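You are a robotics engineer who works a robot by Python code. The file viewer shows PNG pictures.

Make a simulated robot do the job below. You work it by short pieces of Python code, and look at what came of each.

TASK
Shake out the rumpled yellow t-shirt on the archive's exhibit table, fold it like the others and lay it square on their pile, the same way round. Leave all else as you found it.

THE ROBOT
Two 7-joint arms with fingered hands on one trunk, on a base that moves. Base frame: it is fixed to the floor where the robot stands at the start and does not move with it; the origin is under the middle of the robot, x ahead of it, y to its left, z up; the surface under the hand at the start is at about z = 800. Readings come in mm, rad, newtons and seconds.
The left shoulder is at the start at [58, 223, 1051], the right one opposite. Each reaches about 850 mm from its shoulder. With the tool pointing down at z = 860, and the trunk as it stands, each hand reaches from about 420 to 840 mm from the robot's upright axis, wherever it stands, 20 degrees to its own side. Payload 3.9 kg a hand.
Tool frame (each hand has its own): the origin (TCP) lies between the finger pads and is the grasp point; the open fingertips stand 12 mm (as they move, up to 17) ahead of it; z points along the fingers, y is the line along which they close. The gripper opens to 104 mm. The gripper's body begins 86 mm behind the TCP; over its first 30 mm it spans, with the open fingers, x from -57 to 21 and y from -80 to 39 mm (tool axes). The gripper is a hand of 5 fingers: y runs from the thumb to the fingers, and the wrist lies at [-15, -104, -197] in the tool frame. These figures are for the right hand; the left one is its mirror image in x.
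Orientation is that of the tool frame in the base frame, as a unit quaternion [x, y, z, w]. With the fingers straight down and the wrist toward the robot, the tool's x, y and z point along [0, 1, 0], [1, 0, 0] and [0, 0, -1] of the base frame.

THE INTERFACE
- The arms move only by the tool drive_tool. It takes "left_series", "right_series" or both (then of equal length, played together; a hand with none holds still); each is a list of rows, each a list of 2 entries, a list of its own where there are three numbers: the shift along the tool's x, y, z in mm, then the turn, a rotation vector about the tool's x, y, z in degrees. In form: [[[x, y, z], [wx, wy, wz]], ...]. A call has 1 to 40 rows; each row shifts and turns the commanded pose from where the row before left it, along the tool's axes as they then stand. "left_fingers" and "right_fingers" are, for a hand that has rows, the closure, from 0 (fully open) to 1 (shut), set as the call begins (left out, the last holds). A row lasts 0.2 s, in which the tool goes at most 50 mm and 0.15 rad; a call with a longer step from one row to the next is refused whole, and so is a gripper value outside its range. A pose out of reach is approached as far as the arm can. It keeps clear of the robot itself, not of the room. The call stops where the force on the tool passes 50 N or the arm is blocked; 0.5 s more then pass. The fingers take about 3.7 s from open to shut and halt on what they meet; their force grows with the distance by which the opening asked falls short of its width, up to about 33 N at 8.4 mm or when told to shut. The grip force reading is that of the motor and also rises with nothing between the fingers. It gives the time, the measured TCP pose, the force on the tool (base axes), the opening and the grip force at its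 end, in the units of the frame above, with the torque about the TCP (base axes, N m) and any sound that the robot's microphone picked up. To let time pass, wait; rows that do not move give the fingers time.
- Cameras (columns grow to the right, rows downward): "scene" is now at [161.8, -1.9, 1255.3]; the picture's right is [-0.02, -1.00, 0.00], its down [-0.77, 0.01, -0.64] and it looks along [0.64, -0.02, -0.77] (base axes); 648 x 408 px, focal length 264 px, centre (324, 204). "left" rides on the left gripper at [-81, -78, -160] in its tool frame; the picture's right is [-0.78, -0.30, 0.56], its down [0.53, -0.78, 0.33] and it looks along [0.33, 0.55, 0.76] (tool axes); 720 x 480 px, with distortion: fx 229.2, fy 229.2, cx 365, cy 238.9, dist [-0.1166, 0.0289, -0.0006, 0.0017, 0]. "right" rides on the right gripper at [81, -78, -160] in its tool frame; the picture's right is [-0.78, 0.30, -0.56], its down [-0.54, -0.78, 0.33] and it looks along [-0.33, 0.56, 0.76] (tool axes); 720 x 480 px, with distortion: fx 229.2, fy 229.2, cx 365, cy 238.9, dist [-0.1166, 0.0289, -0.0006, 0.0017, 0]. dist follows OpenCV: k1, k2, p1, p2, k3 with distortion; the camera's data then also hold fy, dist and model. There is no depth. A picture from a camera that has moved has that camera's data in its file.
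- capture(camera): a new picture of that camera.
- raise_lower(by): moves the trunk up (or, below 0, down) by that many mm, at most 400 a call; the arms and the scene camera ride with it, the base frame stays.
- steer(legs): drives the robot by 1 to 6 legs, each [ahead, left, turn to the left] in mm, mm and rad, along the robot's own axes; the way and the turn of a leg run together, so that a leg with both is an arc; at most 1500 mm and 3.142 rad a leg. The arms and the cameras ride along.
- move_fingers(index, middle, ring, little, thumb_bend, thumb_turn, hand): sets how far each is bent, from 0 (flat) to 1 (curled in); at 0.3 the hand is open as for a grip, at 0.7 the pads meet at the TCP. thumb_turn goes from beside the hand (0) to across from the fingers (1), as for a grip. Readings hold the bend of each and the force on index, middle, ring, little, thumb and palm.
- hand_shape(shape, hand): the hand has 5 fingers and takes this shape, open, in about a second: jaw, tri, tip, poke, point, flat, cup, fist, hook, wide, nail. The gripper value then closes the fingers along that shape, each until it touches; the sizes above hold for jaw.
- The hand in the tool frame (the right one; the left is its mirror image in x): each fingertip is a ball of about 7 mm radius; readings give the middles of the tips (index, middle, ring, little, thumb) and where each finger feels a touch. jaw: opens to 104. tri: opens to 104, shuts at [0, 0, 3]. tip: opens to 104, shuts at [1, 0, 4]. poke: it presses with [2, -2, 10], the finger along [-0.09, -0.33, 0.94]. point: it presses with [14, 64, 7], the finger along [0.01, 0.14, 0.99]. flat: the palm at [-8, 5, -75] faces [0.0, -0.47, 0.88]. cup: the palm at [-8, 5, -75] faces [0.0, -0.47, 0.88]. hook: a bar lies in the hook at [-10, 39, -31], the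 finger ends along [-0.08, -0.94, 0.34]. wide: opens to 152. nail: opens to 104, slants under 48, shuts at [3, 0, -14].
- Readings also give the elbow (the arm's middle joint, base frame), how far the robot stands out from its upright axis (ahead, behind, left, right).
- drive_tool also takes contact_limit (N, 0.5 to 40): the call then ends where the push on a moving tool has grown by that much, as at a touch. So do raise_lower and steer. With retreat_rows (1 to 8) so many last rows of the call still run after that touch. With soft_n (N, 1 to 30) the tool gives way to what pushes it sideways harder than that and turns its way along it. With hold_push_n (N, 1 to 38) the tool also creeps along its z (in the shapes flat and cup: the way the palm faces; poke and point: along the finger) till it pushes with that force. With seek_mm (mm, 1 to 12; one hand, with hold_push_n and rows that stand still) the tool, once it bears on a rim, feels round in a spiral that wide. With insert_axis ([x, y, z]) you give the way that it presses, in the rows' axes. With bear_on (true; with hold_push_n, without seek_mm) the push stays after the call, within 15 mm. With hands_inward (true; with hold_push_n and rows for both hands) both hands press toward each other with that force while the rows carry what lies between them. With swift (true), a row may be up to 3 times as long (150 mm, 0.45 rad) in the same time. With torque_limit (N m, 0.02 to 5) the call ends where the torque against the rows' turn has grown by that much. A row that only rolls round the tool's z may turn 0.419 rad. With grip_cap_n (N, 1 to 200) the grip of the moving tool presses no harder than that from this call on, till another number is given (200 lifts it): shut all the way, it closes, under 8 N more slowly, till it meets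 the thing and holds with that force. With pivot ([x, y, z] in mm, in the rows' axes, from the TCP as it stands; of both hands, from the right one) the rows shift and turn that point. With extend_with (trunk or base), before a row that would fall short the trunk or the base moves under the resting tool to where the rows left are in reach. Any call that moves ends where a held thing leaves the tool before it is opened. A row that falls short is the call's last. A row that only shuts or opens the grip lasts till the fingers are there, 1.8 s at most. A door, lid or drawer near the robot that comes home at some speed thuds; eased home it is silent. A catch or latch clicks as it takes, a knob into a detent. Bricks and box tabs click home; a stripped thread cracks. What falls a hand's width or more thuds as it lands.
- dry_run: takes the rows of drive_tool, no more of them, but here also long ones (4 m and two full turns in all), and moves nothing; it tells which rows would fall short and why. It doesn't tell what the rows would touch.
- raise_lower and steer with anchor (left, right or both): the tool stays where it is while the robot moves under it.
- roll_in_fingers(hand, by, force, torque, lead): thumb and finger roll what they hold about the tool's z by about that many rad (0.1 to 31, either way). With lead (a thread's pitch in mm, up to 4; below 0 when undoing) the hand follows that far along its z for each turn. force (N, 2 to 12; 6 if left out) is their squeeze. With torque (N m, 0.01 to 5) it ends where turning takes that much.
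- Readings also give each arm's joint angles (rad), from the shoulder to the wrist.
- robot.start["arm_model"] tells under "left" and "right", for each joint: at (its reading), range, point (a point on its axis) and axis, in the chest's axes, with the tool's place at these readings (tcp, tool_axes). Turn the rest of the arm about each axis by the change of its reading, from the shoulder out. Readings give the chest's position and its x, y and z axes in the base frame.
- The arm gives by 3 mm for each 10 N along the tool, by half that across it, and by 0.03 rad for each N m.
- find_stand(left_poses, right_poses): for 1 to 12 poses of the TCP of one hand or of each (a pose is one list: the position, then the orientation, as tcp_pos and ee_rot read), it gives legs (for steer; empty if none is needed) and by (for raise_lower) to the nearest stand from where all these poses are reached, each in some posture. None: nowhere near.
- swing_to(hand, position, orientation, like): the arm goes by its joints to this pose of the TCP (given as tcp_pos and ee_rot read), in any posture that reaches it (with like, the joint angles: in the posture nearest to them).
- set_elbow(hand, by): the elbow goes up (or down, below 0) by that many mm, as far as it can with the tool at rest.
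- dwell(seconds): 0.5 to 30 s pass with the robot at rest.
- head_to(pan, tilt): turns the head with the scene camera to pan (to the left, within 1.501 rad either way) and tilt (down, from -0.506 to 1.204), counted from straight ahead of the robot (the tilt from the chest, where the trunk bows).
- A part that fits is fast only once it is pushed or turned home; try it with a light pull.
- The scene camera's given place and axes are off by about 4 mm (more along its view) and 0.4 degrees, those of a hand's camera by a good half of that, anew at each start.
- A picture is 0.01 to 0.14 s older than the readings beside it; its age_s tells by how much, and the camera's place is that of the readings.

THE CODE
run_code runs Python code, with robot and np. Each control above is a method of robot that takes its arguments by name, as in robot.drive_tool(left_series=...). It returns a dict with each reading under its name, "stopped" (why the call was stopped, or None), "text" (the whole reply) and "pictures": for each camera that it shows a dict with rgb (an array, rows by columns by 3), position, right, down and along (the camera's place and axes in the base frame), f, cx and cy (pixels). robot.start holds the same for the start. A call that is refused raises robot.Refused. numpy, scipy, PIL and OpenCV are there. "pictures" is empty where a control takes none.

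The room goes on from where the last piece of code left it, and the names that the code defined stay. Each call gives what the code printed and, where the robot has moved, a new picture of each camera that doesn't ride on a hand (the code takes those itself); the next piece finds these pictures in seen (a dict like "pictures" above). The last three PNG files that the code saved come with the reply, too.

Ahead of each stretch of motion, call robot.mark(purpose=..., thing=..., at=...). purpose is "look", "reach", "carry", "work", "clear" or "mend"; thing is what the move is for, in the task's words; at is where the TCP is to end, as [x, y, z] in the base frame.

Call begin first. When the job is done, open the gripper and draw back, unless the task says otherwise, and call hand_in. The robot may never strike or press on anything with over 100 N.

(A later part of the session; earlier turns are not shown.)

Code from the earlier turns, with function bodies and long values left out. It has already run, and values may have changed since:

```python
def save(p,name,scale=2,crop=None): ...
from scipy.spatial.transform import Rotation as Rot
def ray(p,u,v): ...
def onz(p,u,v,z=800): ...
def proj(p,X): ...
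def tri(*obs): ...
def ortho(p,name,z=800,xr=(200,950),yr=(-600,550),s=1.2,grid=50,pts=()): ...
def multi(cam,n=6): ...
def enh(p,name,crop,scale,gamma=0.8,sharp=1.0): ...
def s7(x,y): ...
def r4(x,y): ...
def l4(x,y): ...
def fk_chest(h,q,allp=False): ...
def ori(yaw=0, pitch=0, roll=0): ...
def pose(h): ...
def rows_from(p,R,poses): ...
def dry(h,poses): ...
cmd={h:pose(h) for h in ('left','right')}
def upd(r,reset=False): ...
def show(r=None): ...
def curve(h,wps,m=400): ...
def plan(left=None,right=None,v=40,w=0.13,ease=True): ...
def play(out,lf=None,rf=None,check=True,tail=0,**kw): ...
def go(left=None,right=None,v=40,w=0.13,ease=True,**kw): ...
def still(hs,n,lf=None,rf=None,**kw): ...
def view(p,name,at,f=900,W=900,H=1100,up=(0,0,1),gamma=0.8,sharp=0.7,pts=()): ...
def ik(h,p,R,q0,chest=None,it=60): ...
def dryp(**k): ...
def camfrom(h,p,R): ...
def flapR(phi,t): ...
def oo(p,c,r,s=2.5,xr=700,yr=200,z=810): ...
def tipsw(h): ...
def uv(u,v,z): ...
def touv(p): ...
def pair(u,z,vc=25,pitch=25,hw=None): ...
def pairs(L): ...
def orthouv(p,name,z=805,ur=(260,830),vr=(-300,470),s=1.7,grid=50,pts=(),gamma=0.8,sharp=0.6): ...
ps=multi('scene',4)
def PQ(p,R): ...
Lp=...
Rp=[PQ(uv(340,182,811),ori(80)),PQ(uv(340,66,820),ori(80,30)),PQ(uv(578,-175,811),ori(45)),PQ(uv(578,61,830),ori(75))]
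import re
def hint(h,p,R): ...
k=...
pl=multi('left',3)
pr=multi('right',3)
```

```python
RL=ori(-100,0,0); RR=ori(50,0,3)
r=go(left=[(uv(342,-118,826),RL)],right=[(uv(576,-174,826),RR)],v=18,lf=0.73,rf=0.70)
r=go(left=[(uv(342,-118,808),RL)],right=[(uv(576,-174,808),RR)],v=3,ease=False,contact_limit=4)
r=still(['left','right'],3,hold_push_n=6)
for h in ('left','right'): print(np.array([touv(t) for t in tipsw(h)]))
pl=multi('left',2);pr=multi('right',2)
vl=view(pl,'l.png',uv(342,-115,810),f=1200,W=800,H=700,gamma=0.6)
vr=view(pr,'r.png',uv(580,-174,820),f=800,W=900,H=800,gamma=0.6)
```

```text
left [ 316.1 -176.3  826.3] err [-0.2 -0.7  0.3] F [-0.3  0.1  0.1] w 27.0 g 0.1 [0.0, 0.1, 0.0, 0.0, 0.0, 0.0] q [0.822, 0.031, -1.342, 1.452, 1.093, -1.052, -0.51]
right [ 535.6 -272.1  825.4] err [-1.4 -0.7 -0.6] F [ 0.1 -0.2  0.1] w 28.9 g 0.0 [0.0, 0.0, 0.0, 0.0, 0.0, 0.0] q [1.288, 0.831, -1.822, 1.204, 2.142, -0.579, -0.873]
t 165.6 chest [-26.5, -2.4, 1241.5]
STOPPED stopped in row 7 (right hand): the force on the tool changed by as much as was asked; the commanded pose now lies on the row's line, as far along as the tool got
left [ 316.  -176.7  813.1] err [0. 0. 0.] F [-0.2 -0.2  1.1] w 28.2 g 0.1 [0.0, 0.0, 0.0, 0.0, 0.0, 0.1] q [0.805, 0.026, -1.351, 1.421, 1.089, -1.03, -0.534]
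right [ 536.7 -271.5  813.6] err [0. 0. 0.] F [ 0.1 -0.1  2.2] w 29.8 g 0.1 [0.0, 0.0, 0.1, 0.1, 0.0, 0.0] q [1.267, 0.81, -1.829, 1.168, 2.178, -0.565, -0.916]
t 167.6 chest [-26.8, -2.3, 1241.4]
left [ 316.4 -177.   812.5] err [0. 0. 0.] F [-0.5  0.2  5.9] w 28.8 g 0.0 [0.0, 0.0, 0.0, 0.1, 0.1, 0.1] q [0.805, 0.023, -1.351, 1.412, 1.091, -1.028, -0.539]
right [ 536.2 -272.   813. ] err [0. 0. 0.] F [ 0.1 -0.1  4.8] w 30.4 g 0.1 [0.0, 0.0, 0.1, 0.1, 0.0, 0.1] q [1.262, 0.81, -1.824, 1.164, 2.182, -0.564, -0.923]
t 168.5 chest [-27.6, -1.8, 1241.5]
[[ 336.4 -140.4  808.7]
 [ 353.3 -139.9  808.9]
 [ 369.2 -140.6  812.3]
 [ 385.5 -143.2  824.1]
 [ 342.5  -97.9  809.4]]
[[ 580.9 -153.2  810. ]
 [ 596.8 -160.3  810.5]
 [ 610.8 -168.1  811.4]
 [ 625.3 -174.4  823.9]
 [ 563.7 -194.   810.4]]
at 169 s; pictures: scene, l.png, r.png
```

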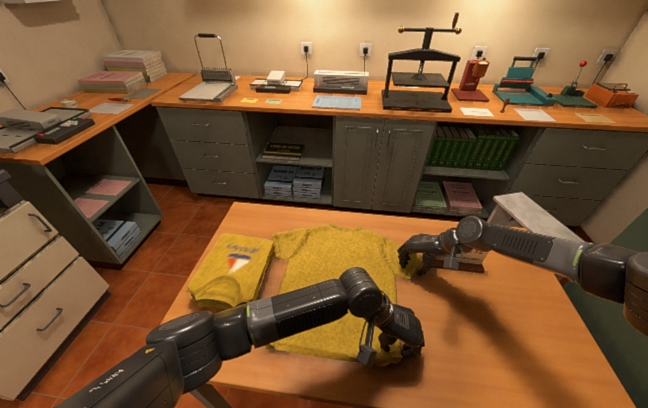

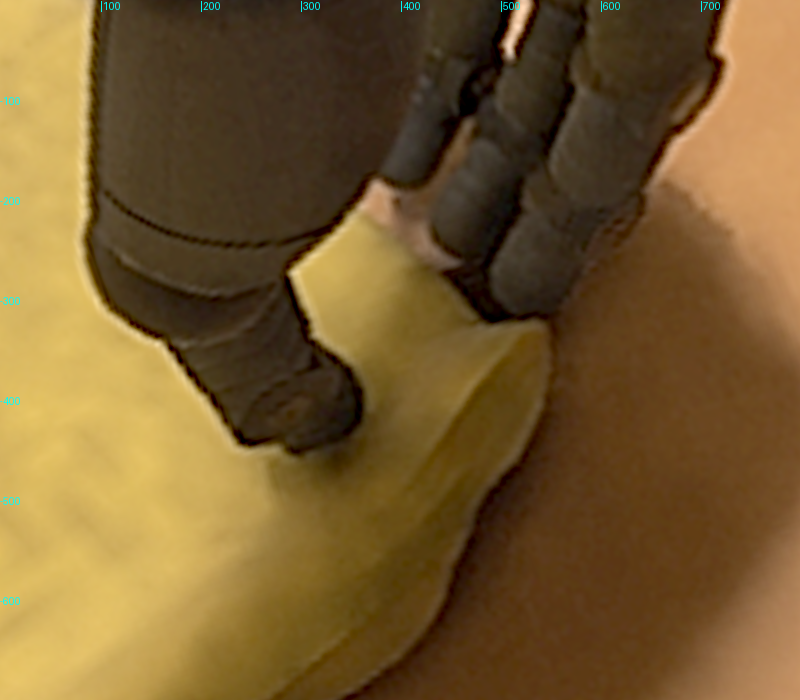

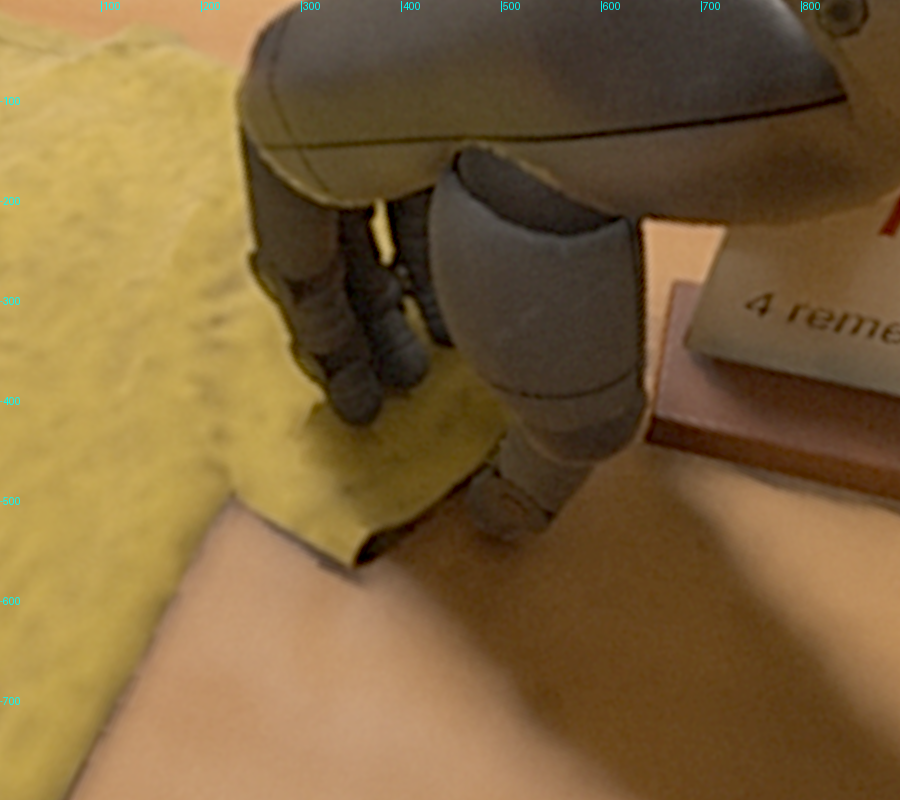

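```python
def pinch(ly=None,ry=None,push=6,n=5,tot=8):
    a={}
    for h,d in (('left',ly),('right',ry)):
        if d is None: continue
        a[h+'_series']=[[[0,d/n,0],[0,0,0]]]*n+[[[0,0,0],[0,0,0]]]*(tot-n); a[h+'_fingers']=1.0
    r=robot.drive_tool(**a,hold_push_n=push); upd(r,True); show(r)
    for h in ('left','right'): print(h,touv(pose(h)[0]))
    return r
r=pinch(-10,10)
pl=multi('left',2);pr=multi('right',2)
vl=view(pl,'l.png',uv(342,-110,810),f=1200,W=800,H=700,gamma=0.6)
vr=view(pr,'r.png',uv(580,-170,820),f=1000,W=900,H=800,gamma=0.6)
```

```text
left [ 318.2 -167.   812.9] err [0. 0. 0.] F [0.3 0.5 4.9] w 0.0 g 33.0 [0.0, 0.0, 0.1, 0.1, 0.0, 0.0] q [0.803, 0.052, -1.344, 1.438, 1.098, -1.03, -0.548]
right [ 542.8 -264.8  812.8] err [0. 0. 0.] F [ 0.5 -0.8  6.3] w 0.0 g 33.0 [0.0, 0.0, 0.1, 0.0, 0.1, 0.1] q [1.262, 0.78, -1.82, 1.136, 2.176, -0.572, -0.911]
t 170.7 chest [-27.8, -1.8, 1241.4]
left [ 342.4 -109.2  812.9]
right [ 580.5 -166.5  812.8]
at 172 s; pictures: scene, l.png, r.png
```

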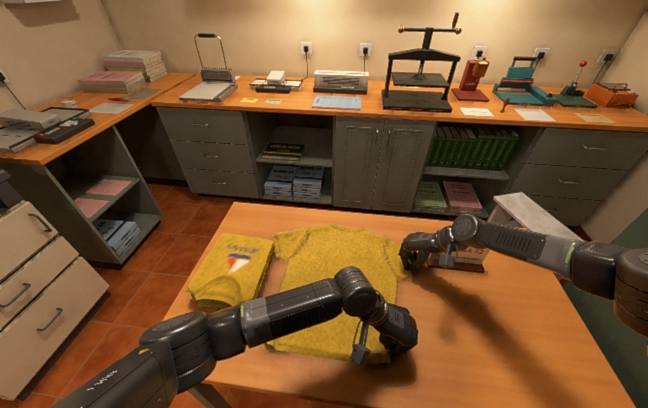

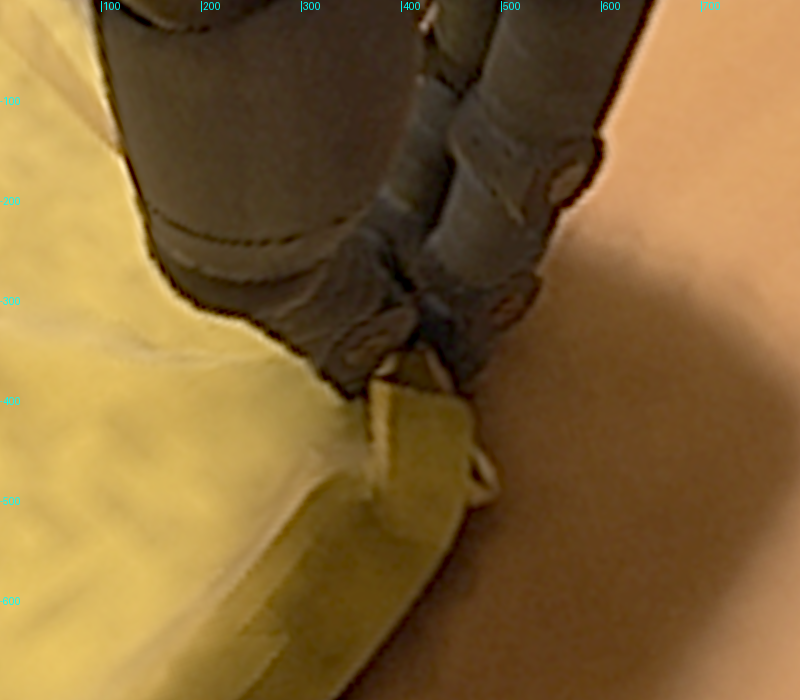

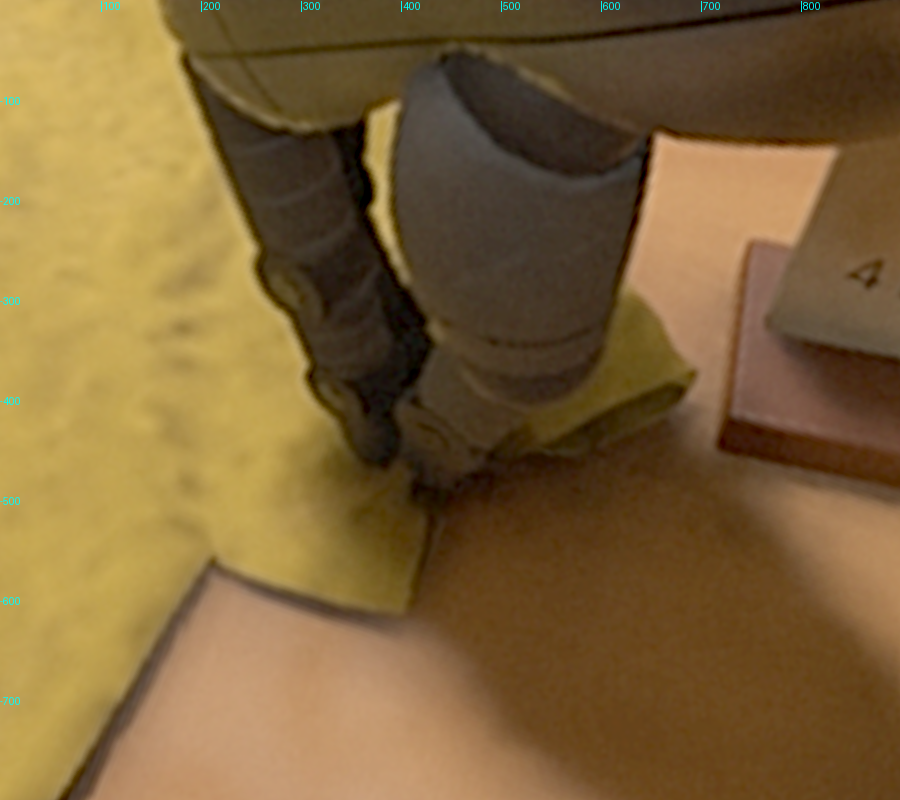

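```python
def arc(u0,v0,vf,r,vend,zend,th,k=0.92):
    sg=np.sign(v0-vf); t=np.radians(th); s=th/180
    rr=abs(v0-vf)*(1-s)+abs(vend-vf)*s
    return uv(u0,vf+sg*rr*np.cos(t),812.8*(1-s)+zend*s+(r*k-8)*np.sin(t))
robot.mark(purpose='work',thing='fold the right side of the yellow t-shirt in',at=uv(580,42,821).tolist())
def sideR(th):
    s=th/180
    return (arc(342,-109,-56,55,-15,819,th),ori(-100,25*s,0)),(arc(580.5,-166.5,-56,112,42,821,th),ori(50+35*s,-8*s,3*(1-s)))
A=[sideR(t) for t in (12,25,40,60,80,100,120,140,160,180)]
print(dryp(left=[a[0] for a in A],right=[a[1] for a in A],v=20))
r=go(left=[a[0] for a in A[:3]],right=[a[1] for a in A[:3]],v=16)
pl=multi('left',1);pr=multi('right',1)
vl=view(pl,'l.png',uv(342,-90,830),f=900,W=800,H=700,gamma=0.6)
vr=view(pr,'r.png',uv(590,-130,840),f=800,W=900,H=800,gamma=0.6)
```

```text
(16, ['every row is in reach', ('left', [0.58, 0.39, -1.07, 1.52, 1.67, -0.9, -1.23], np.float64(0.0)), ('right', [1.27, 0.09, -1.78, 0.49, 2.16, -1.0, -1.3], np.float64(0.0))])
left [ 320.4 -151.9  839.1] err [ 0.   0.6 -2.5] F [-0.1 -0.4  0. ] w 0.0 g 32.8 [0.0, 0.1, 0.0, 0.1, 0.0, 0.0] q [0.791, 0.143, -1.283, 1.546, 1.178, -1.014, -0.59]
right [ 547.1 -236.6  873.4] err [-0.5  0.6 -2.3] F [-0.1 -0.1 -0.1] w 0.0 g 32.2 [0.0, 0.0, 0.0, 0.0, 0.0, 0.0] q [1.412, 0.766, -1.852, 1.218, 2.128, -0.707, -0.866]
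t 174.5 chest [-26.3, -1.8, 1241.6]
at 175 s; pictures: scene, l.png, r.png
```

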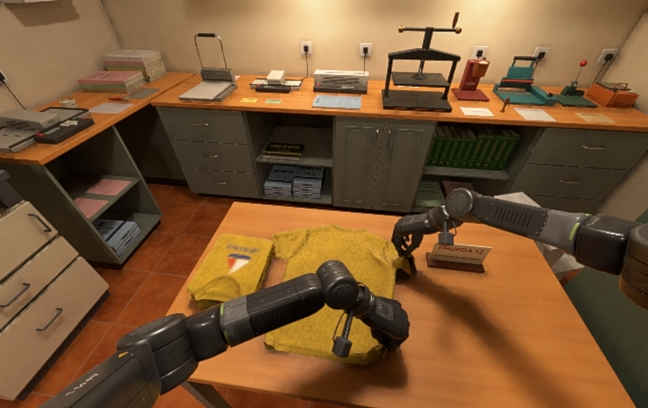

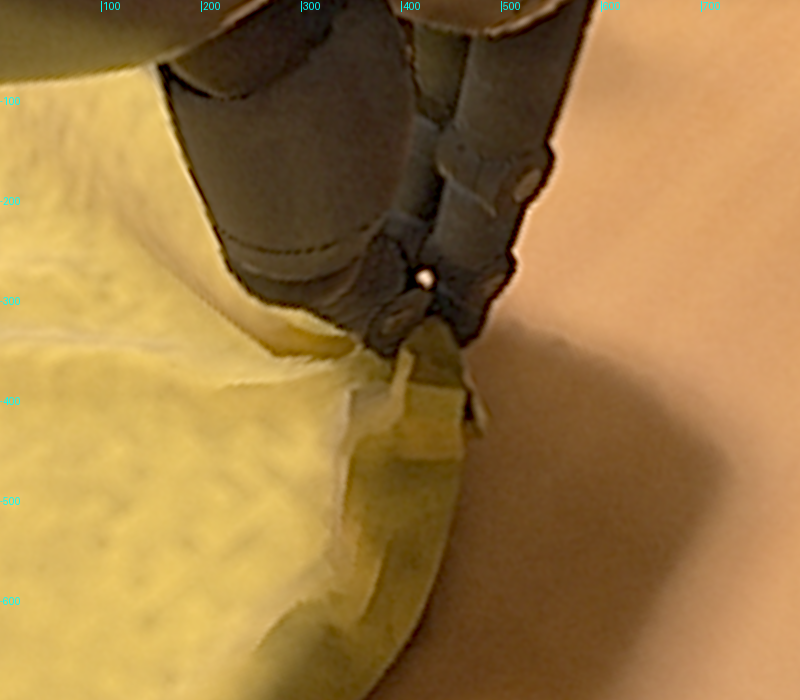

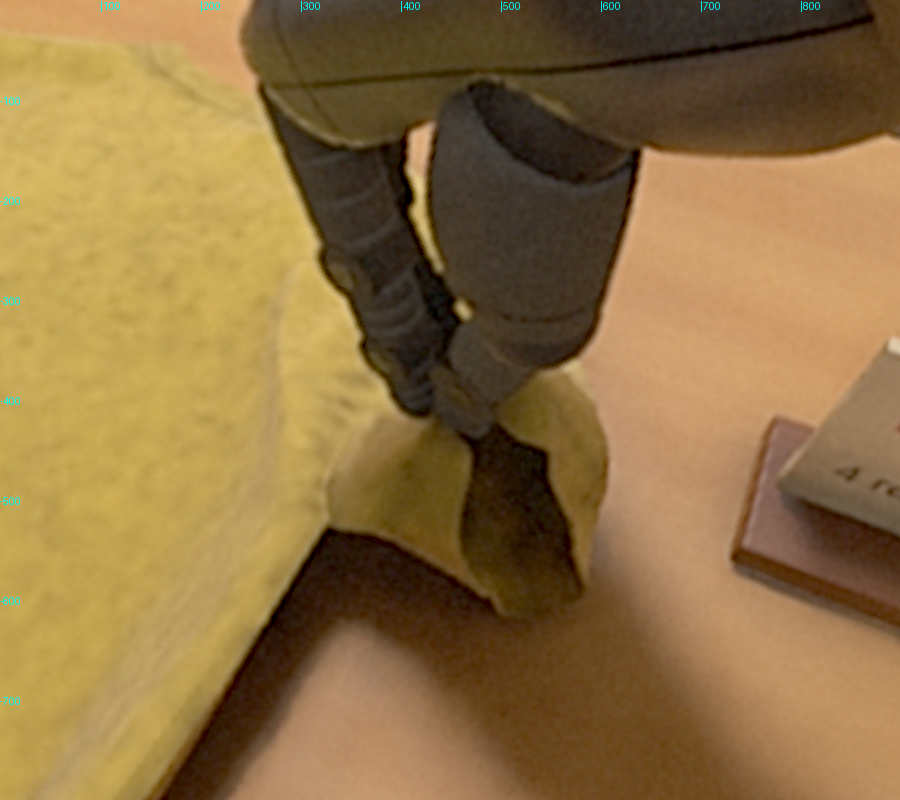

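```python
r=go(left=[a[0] for a in A[3:7]],right=[a[1] for a in A[3:7]],v=20)
ps=multi('scene',2);pl=multi('left',1);pr=multi('right',1)
vs=view(ps,'s.png',uv(520,0,820),f=1400,W=1100,H=900,gamma=0.7)
vl=view(pl,'l.png',uv(370,-50,830),f=600,W=900,H=800,gamma=0.7)
vr=view(pr,'r.png',uv(600,-40,840),f=600,W=900,H=800,gamma=0.6)
```

```text
left [331.  -91.3 852. ] err [ 0.   1.1 -1.8] F [-0.1  0.1 -0.2] w 0.0 g 32.9 [0.0, 0.0, 0.1, 0.1, 0.0, 0.0] q [0.691, 0.36, -1.148, 1.648, 1.433, -0.939, -0.873]
right [ 570.1 -104.7  898.9] err [-0.7  0.9 -1.7] F [-0.1 -0.1  0.1] w 0.0 g 32.2 [0.0, 0.0, 0.1, 0.0, 0.0, 0.1] q [1.45, 0.431, -1.819, 1.04, 2.08, -0.859, -0.89]
t 176.6 chest [-26.1, -0.2, 1242.2]
at 177 s; pictures: scene, s.png, l.png, r.png
```

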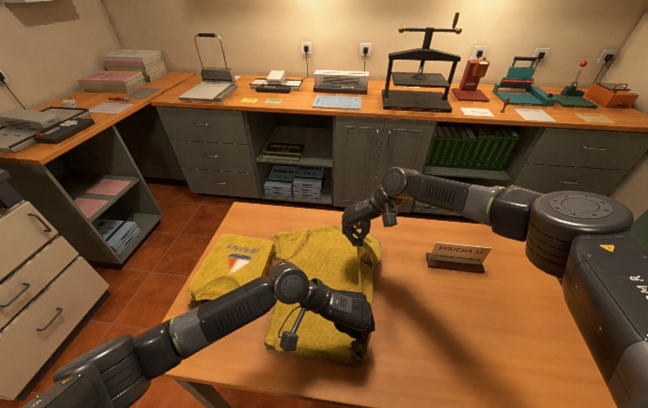

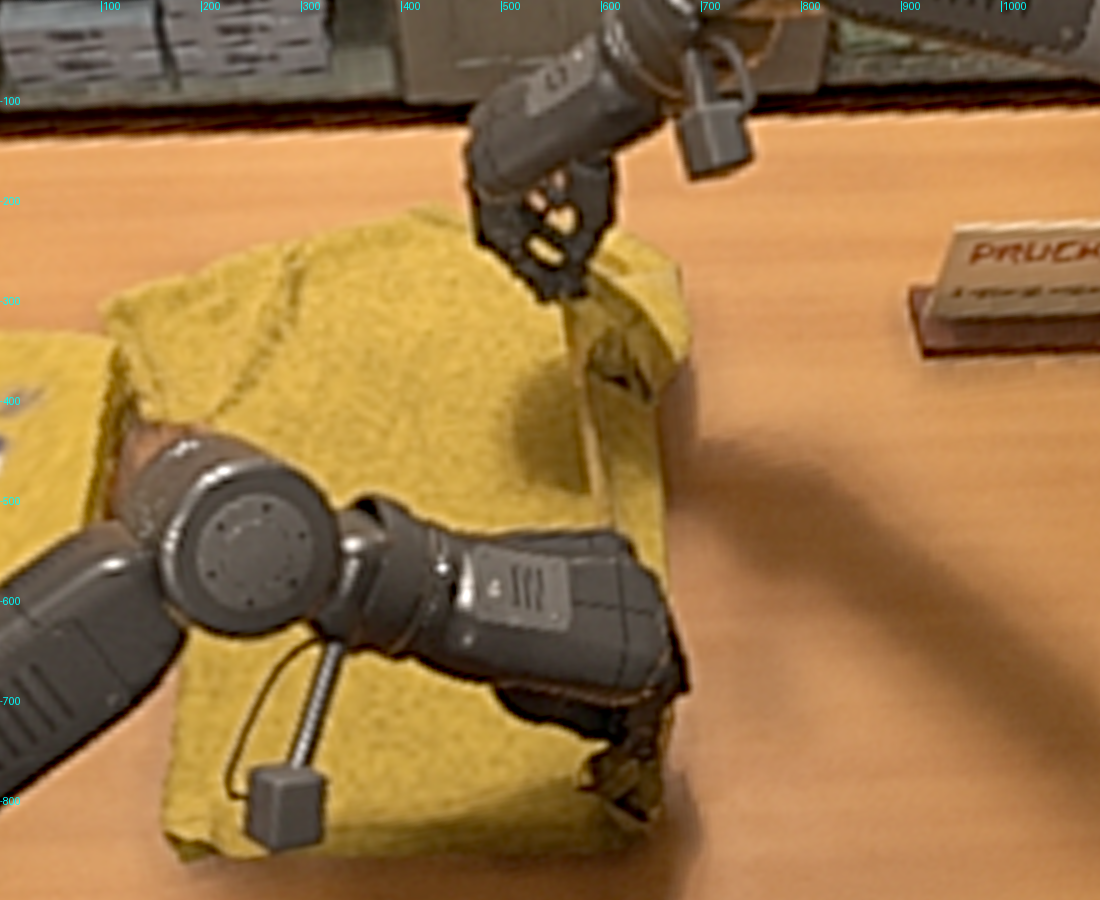

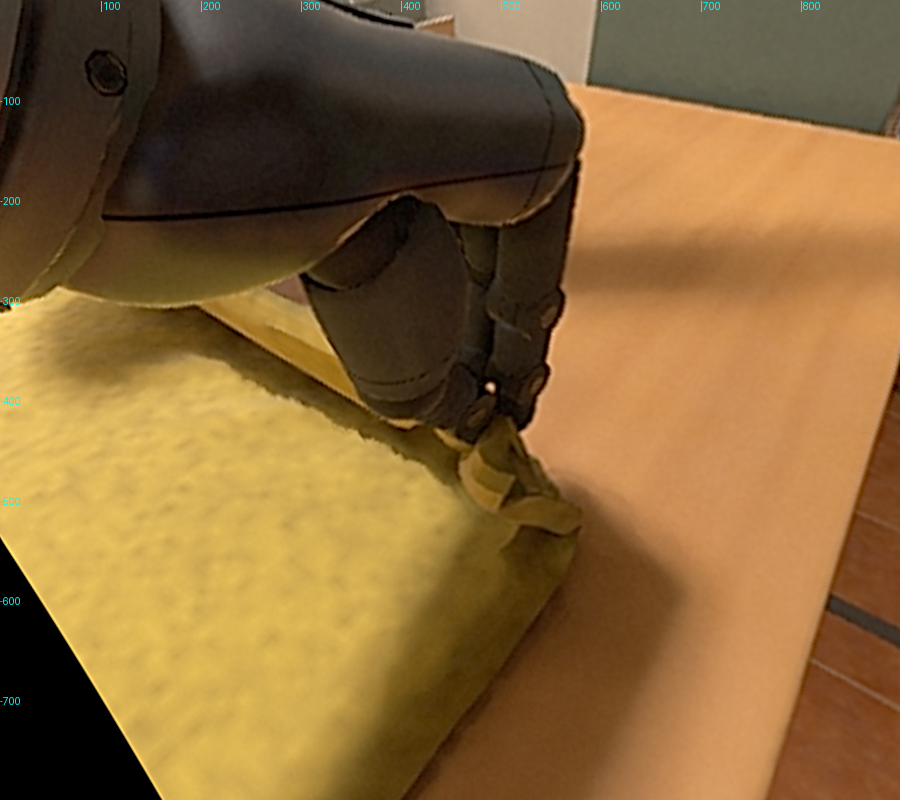

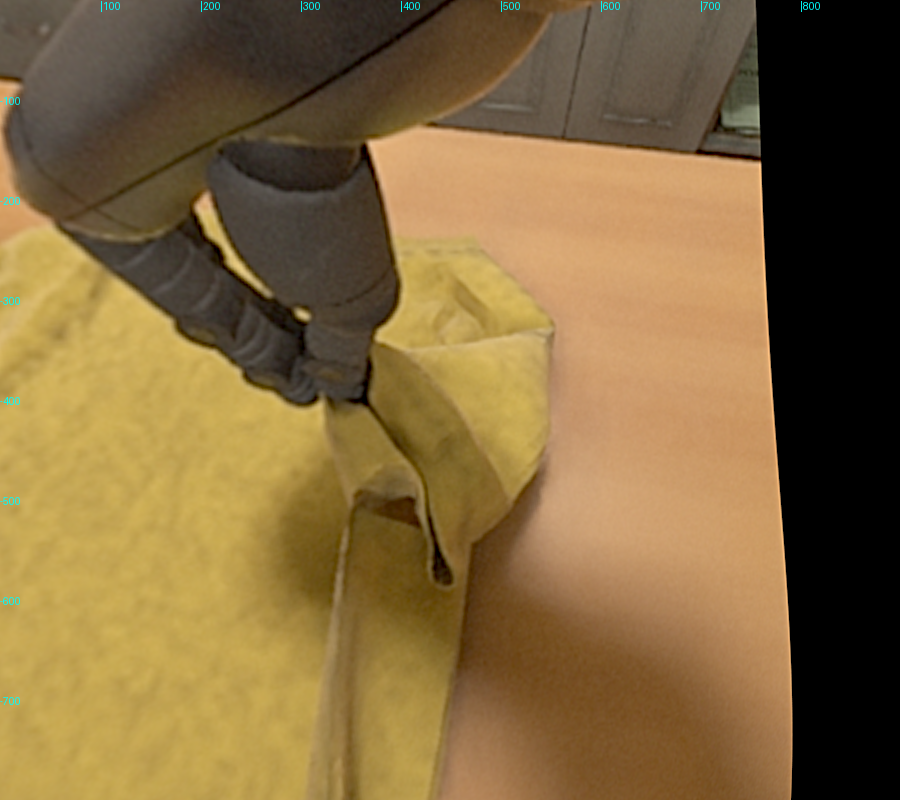

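```python
r=go(left=[a[0] for a in A[7:]],right=[a[1] for a in A[7:-1]]+[(uv(578,48,826),A[-1][1][1])],v=18)
ps=multi('scene',3);pl=multi('left',1);pr=multi('right',2)
bs=orthouv(ps,'s.png',ur=(270,760),vr=(-150,300),s=2.2)
vl=view(pl,'l.png',uv(370,-30,820),f=700,W=900,H=800,gamma=0.7)
br=orthouv(pr,'r.png',z=810,ur=(470,760),vr=(-150,150),s=3.3,grid=20)
```

```text
left [334.1 -72.6 816.9] err [-0.1  1.6 -2.1] F [-0.3 -0.4  2.3] w 0.0 g 33.3 [0.0, 0.1, 0.0, 0.1, 0.0, 0.1] q [0.562, 0.384, -1.054, 1.517, 1.663, -0.909, -1.236]
right [576.4 -51.9 823.9] err [-1.2  1.2 -2.1] F [ 0.  -0.2  0.1] w 0.0 g 32.6 [0.0, 0.0, 0.0, 0.0, 0.0, 0.0] q [1.285, 0.124, -1.773, 0.586, 2.122, -0.967, -1.246]
t 178.6 chest [-26.5, 0.2, 1242.5]
at 179 s; pictures: scene, s.png, l.png, r.png
```

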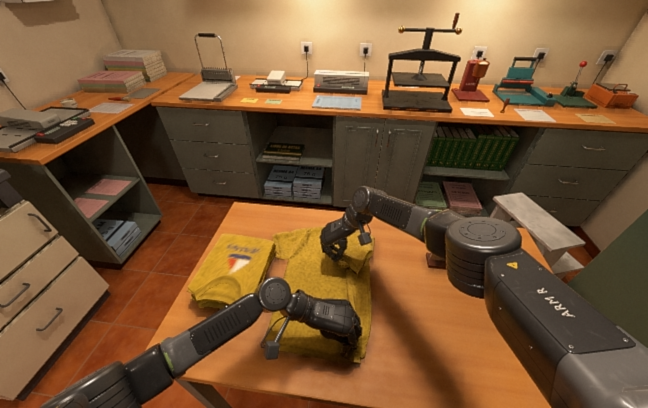

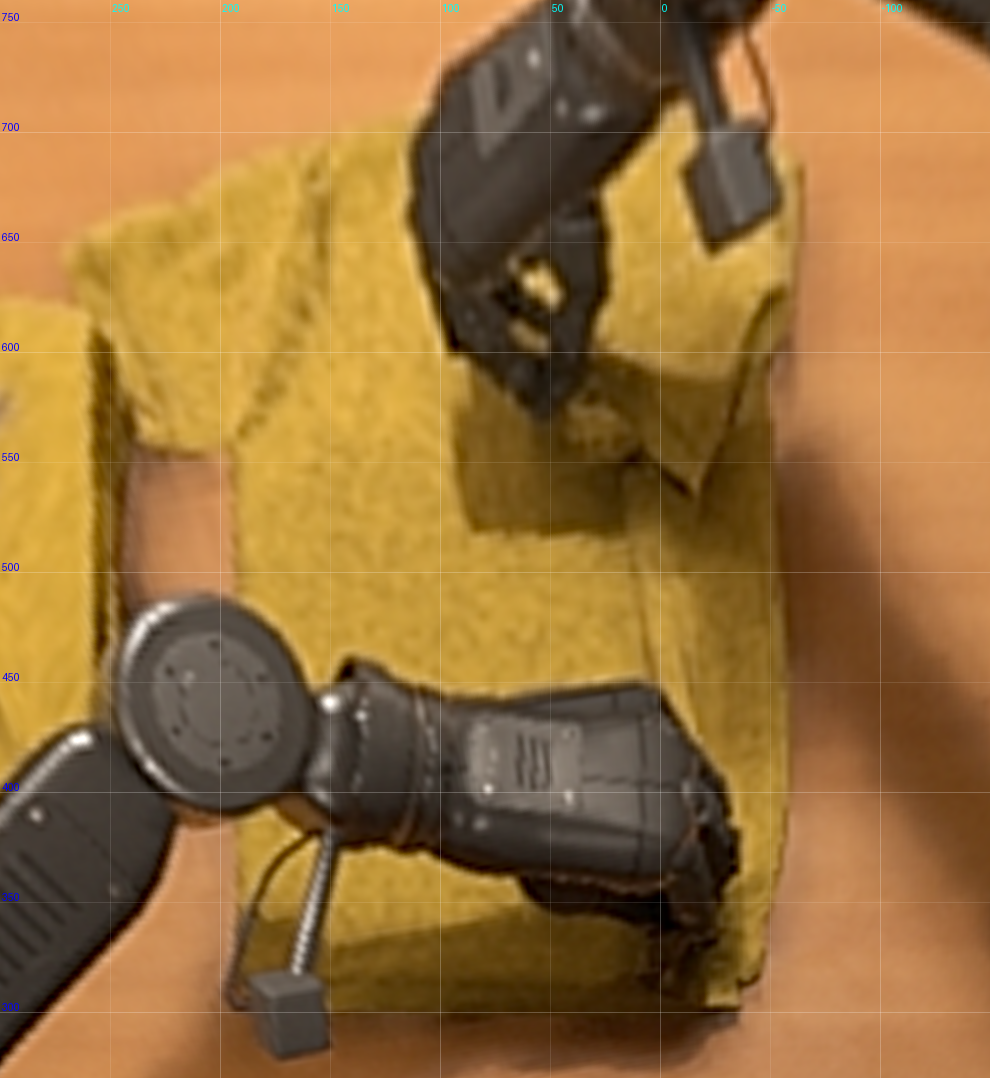

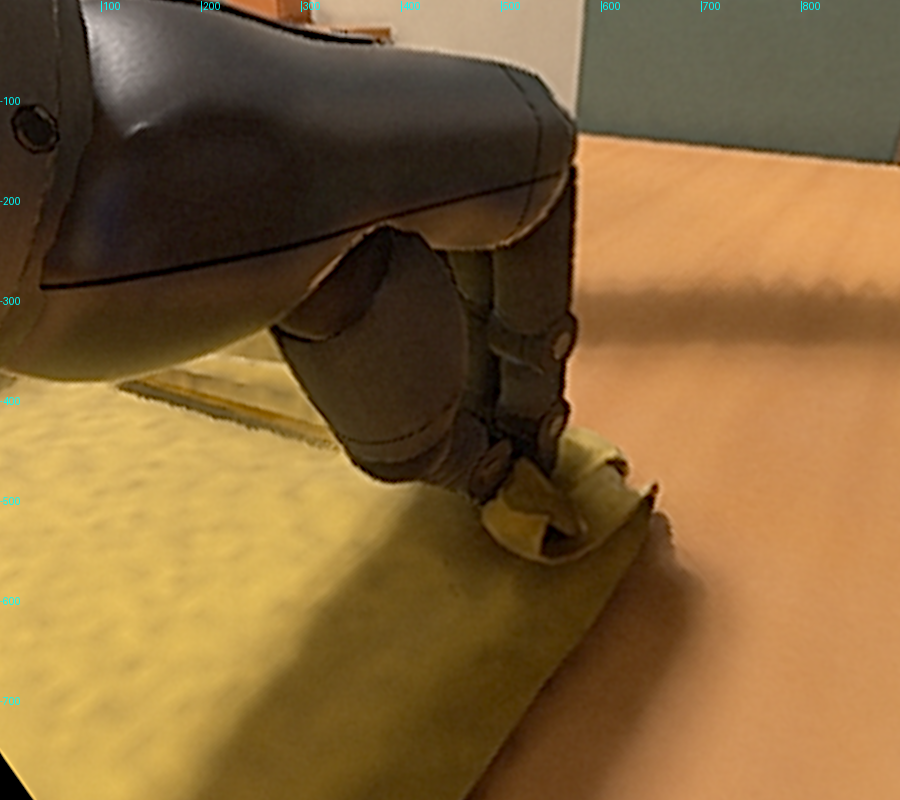

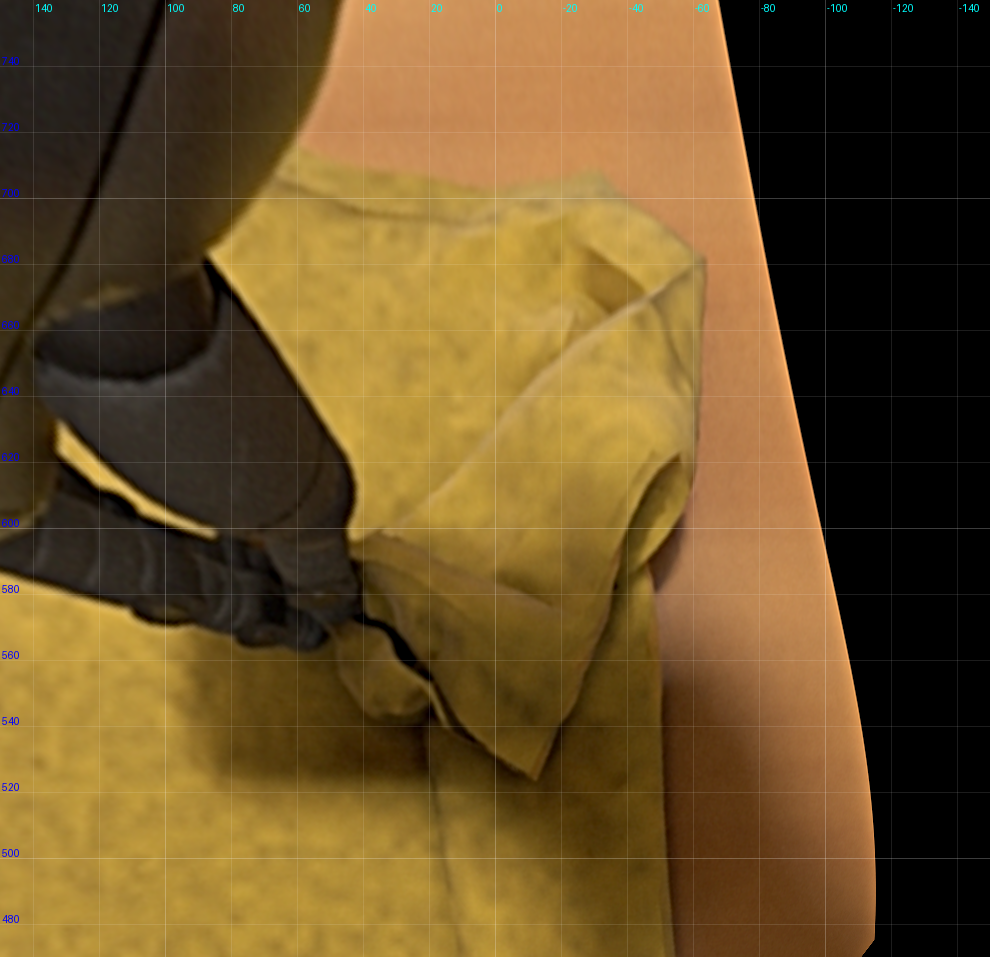

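```python
robot.mark(purpose='clear',thing='folded right side of the yellow t-shirt',at=uv(560,20,910).tolist())
pL,RL=cmd['left'];pR,RR=cmd['right']
r=go(left=[(pL+[0,0,4],RL)],right=[(pR+[0,0,3],RR)],lf=0.82,rf=0.8,ease=False,tail=3)
k=dict(left=[(uv(342,0,850),RL),(uv(350,170,940),ori(-80,10,0))],right=[(uv(576,48,860),RR),(uv(540,-10,915),ori(55,0,0))],v=30)
print(dryp(**k)); r=go(**k,lf=0.72,rf=0.62)
ps=multi('scene',3);pl=multi('left',2);pr=multi('right',3)
bs=orthouv(ps,'s.png',ur=(270,760),vr=(-150,300),s=2.2)
vl=view(pl,'l.png',uv(440,-10,820),f=1100,W=1100,H=700,gamma=0.8)
vr=view(pr,'r.png',uv(590,0,820),f=1100,W=900,H=800,gamma=0.6)
```

```text
left [333.9 -73.3 820.9] err [-0.3  0.9 -2.1] F [0.  0.4 0.4] w 19.2 g 0.1 [0.0, 0.1, 0.1, 0.0, 0.1, 0.0] q [0.567, 0.386, -1.056, 1.529, 1.658, -0.909, -1.22]
right [576.8 -51.6 826.8] err [-0.8  1.5 -2.2] F [0.  0.1 0.1] w 23.6 g 0.1 [0.0, 0.0, 0.0, 0.0, 0.1, 0.0] q [1.29, 0.129, -1.775, 0.6, 2.119, -0.967, -1.237]
t 180.0 chest [-26.2, 0.2, 1242.5]
(8, ['every row is in reach', ('left', [0.72, 0.89, -0.92, 1.99, 1.52, -0.99, -0.6], np.float64(0.0)), ('right', [1.64, 0.59, -2.09, 1.5, 1.79, -0.45, -0.19], np.float64(0.0))])
left [374.8 107.6 936.8] err [ 0.6  1.  -3.2] F [0.1 0.  0. ] w 29.5 g 0.0 [0.1, 0.0, 0.1, 0.0, 0.0, 0.0] q [0.712, 0.895, -0.923, 1.986, 1.532, -0.983, -0.625]
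right [ 529.3 -101.9  913.3] err [-0.8  1.7 -1.7] F [-0.1  0.   0. ] w 40.4 g 0.1 [0.1, 0.1, 0.0, 0.0, 0.0, 0.0] q [1.653, 0.578, -2.122, 1.497, 1.822, -0.431, -0.197]
t 182.8 chest [-26.7, 0.5, 1243.8]
at 183 s; pictures: scene, s.png, l.png, r.png
```

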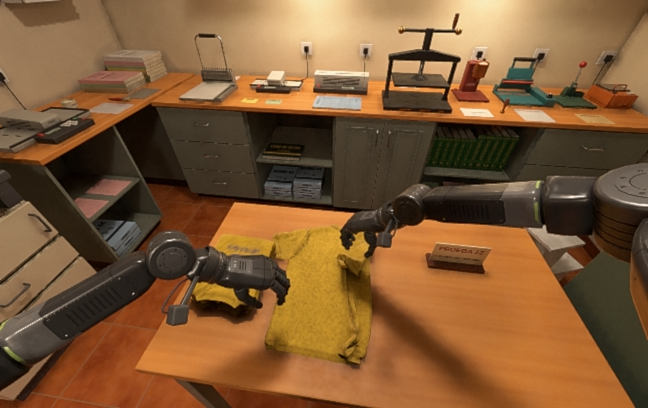

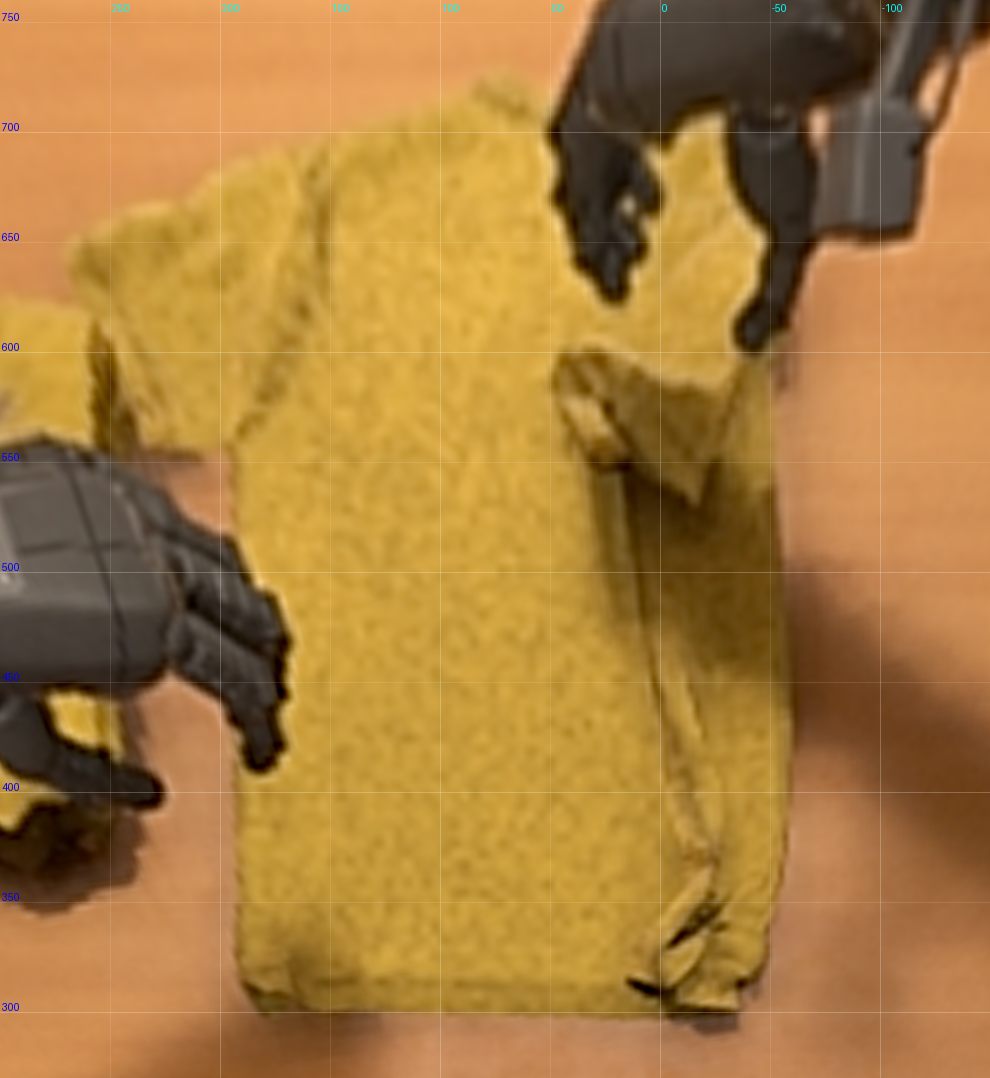

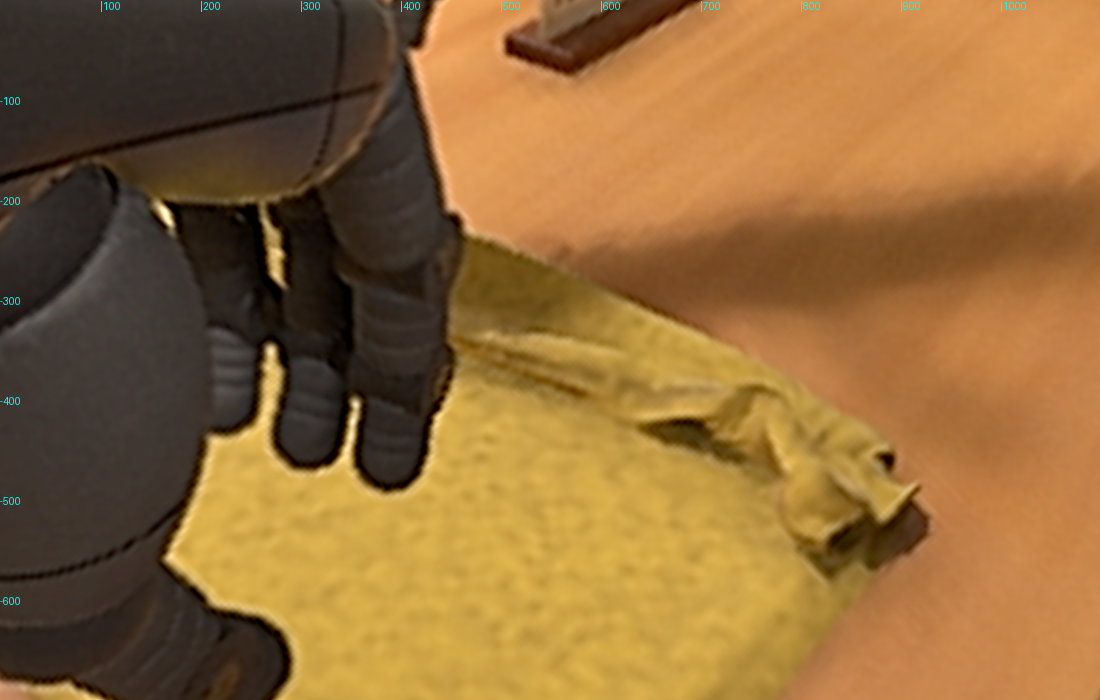

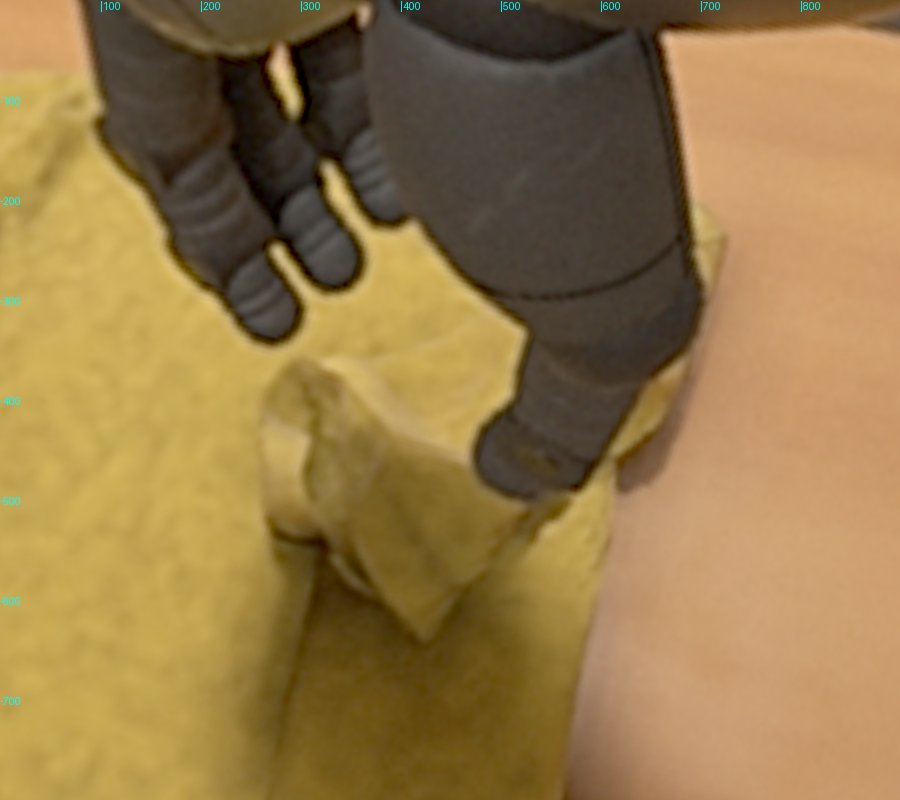

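```python
print('tip',touv(tri((vr,425,642),bs(697,503),br(535,778))[0]),tri((vr,425,642),bs(697,503),br(535,778))[1])
X,e=tri((vr,530,505),bs(730,385),br(585,650));print('right edge',touv(X),e)
X,e=tri((vr,300,358),bs(570,352));print('cuff mid',touv(X),e)
X,e=tri((vr,325,540),bs(635,462),br(435,690));print('cuff low',touv(X),e)
X,e=tri((vl,830,540),bs(635,985));print('hem tip',touv(X),e)
X,e=tri((vl,917,487),bs(738,1008));print('hem fold',touv(X),e)
X,e=tri((vl,765,392),bs(712,905));print('hem ridge',touv(X),e)
```

```text
tip [522.8 -13.9 818. ] [0.6, 2.3, 1.8]
right edge [551.3 -28.  846.9] [2.6, 1.5, 3.6]
cuff mid [585.5  40.8 826.3] [2.0, 2.0]
cuff low [544.9  16.  815.8] [4.3, 5.0, 4.3]
hem tip [310.4  11.1 819.9] [3.2, 3.2]
hem fold [301.5 -35.2 812.4] [2.1, 2.1]
hem ridge [347.7 -21.7 832.8] [9.6, 9.6]
at 183 s; pictures: none, as the robot has not moved
```

```python
robot.mark(purpose='mend',thing='right sleeve of the yellow t-shirt, laid flat',at=uv(536,-11,829).tolist())
RR=ori(68,0,0)
k=dict(right=[(uv(533,-11,870),RR),(uv(536,-11,829),RR)],v=20)
print(dryp(**k)); r=go(**k,rf=0.62,tail=1)
pr=multi('right',1); vr=view(pr,'r0.png',uv(545,-10,830),f=1100,W=800,H=700,gamma=0.6)
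r=still(['right'],7,rf=1.0)
pr=multi('right',1); vr=view(pr,'r.png',uv(545,-10,830),f=1100,W=800,H=700,gamma=0.6)
```

```text
(5, ['every row is in reach', ('right', [1.34, 0.54, -1.9, 1.24, 2.03, -0.54, -0.81], np.float64(0.0))])
left [374.8 107.8 936.9] err [ 0.6  1.2 -3.1] F [-0.1 -0.2 -0.2] w 29.5 g 0.1 [0.0, 0.0, 0.0, 0.1, 0.1, 0.0] q [0.719, 0.899, -0.92, 1.991, 1.534, -0.986, -0.618]
right [ 524.6 -102.5  827. ] err [-1.3  1.4 -2. ] F [ 0.  -0.1  0.2] w 40.4 g 0.1 [0.0, 0.1, 0.0, 0.0, 0.0, 0.0] q [1.349, 0.541, -1.909, 1.26, 2.023, -0.534, -0.792]
t 184.5 chest [-26.5, 0.4, 1240.7]
left [374.7 107.6 936.7] err [ 0.5  1.  -3.3] F [-0.2 -0.1 -0.1] w 29.5 g 0.1 [0.1, 0.0, 0.1, 0.0, 0.0, 0.0] q [0.717, 0.897, -0.92, 1.991, 1.534, -0.986, -0.618]
right [ 524.6 -102.4  827. ] err [-1.3  1.5 -2. ] F [ 0.  -0.2  0.4] w 0.0 g 33.6 [0.0, 0.0, 0.0, 0.0, 0.1, 0.0] q [1.349, 0.541, -1.909, 1.26, 2.023, -0.534, -0.792]
t 188.5 chest [-26.5, 0.4, 1240.7]
at 189 s; pictures: scene, r0.png, r.png
```

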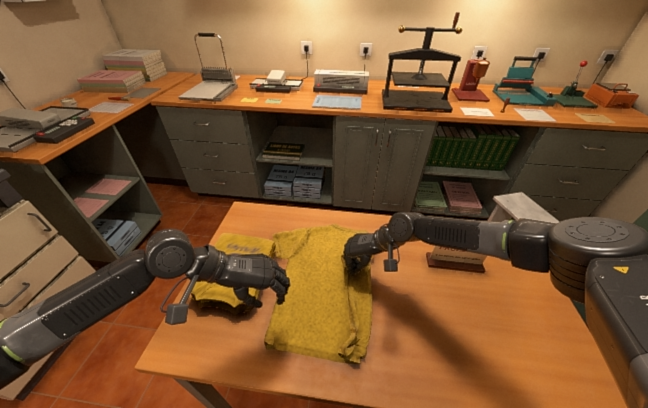

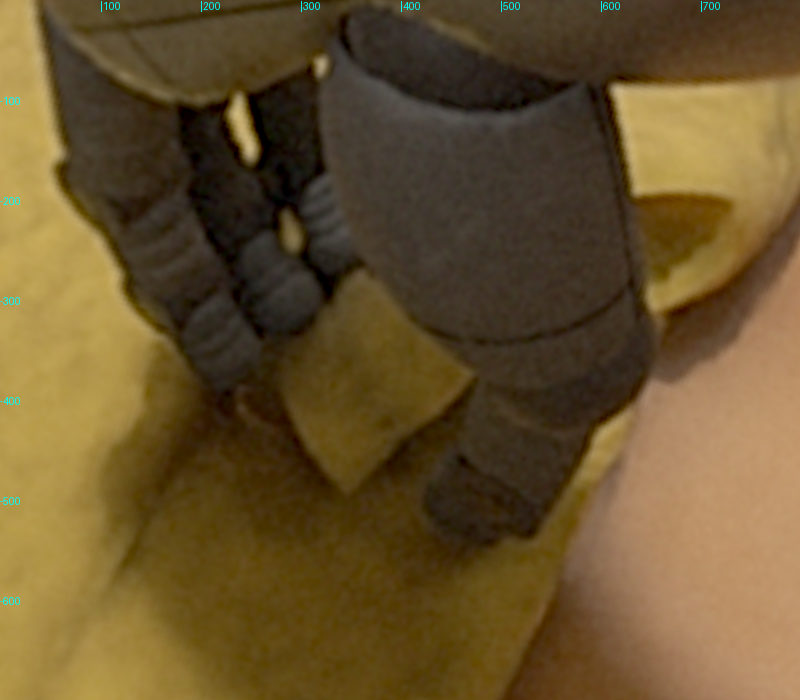

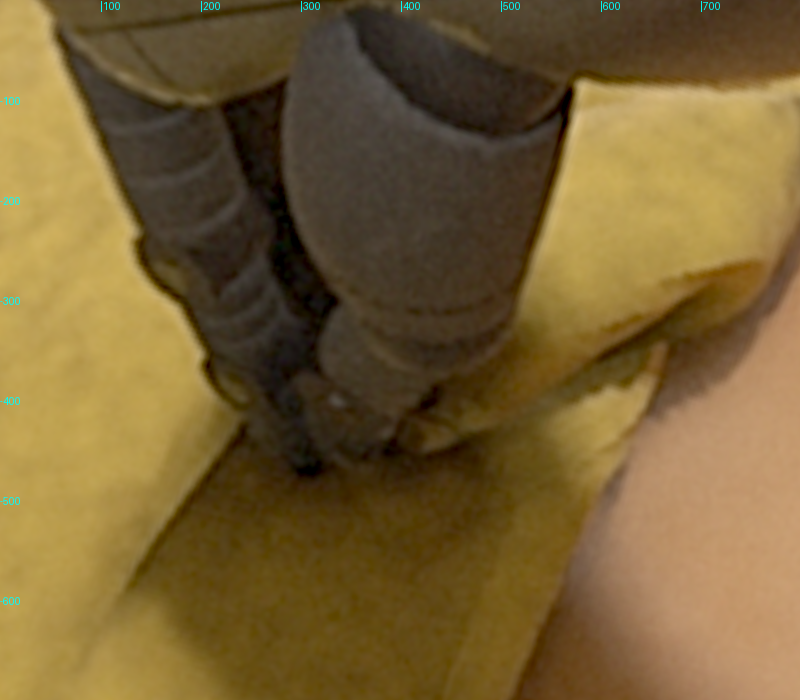

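```python
W1=[(uv(545,-3,862),ori(66)),(uv(580,35,880),ori(60))]
W2=[(uv(608,66,858),ori(56)),(uv(620,80,826),ori(54))]
print(dryp(right=W1+W2,v=20))
r=go(right=W1,v=20)
pr=multi('right',1); vr=view(pr,'r.png',uv(600,10,830),f=800,W=900,H=800,gamma=0.6)
ps=multi('scene',2); vs=view(ps,'s.png',uv(600,0,830),f=2400,W=800,H=700,gamma=0.7)
```

```text
(10, ['every row is in reach', ('right', [1.29, 0.12, -1.84, 0.61, 2.1, -0.61, -0.72], np.float64(0.0))])
left [374.8 107.9 936.7] err [ 0.6  1.3 -3.3] F [-0.1  0.  -0.1] w 29.5 g 0.1 [0.1, 0.0, 0.0, 0.0, 0.0, 0.1] q [0.716, 0.897, -0.922, 1.99, 1.532, -0.984, -0.62]
right [576.9 -65.4 878.3] err [-0.4  0.8 -1.7] F [-0.2  0.   0.1] w 0.0 g 33.2 [0.0, 0.0, 0.1, 0.1, 0.0, 0.0] q [1.456, 0.405, -1.934, 1.133, 2.007, -0.559, -0.567]
t 191.1 chest [-26.3, 0.7, 1242.0]
at 191 s; pictures: scene, r.png, s.png
```

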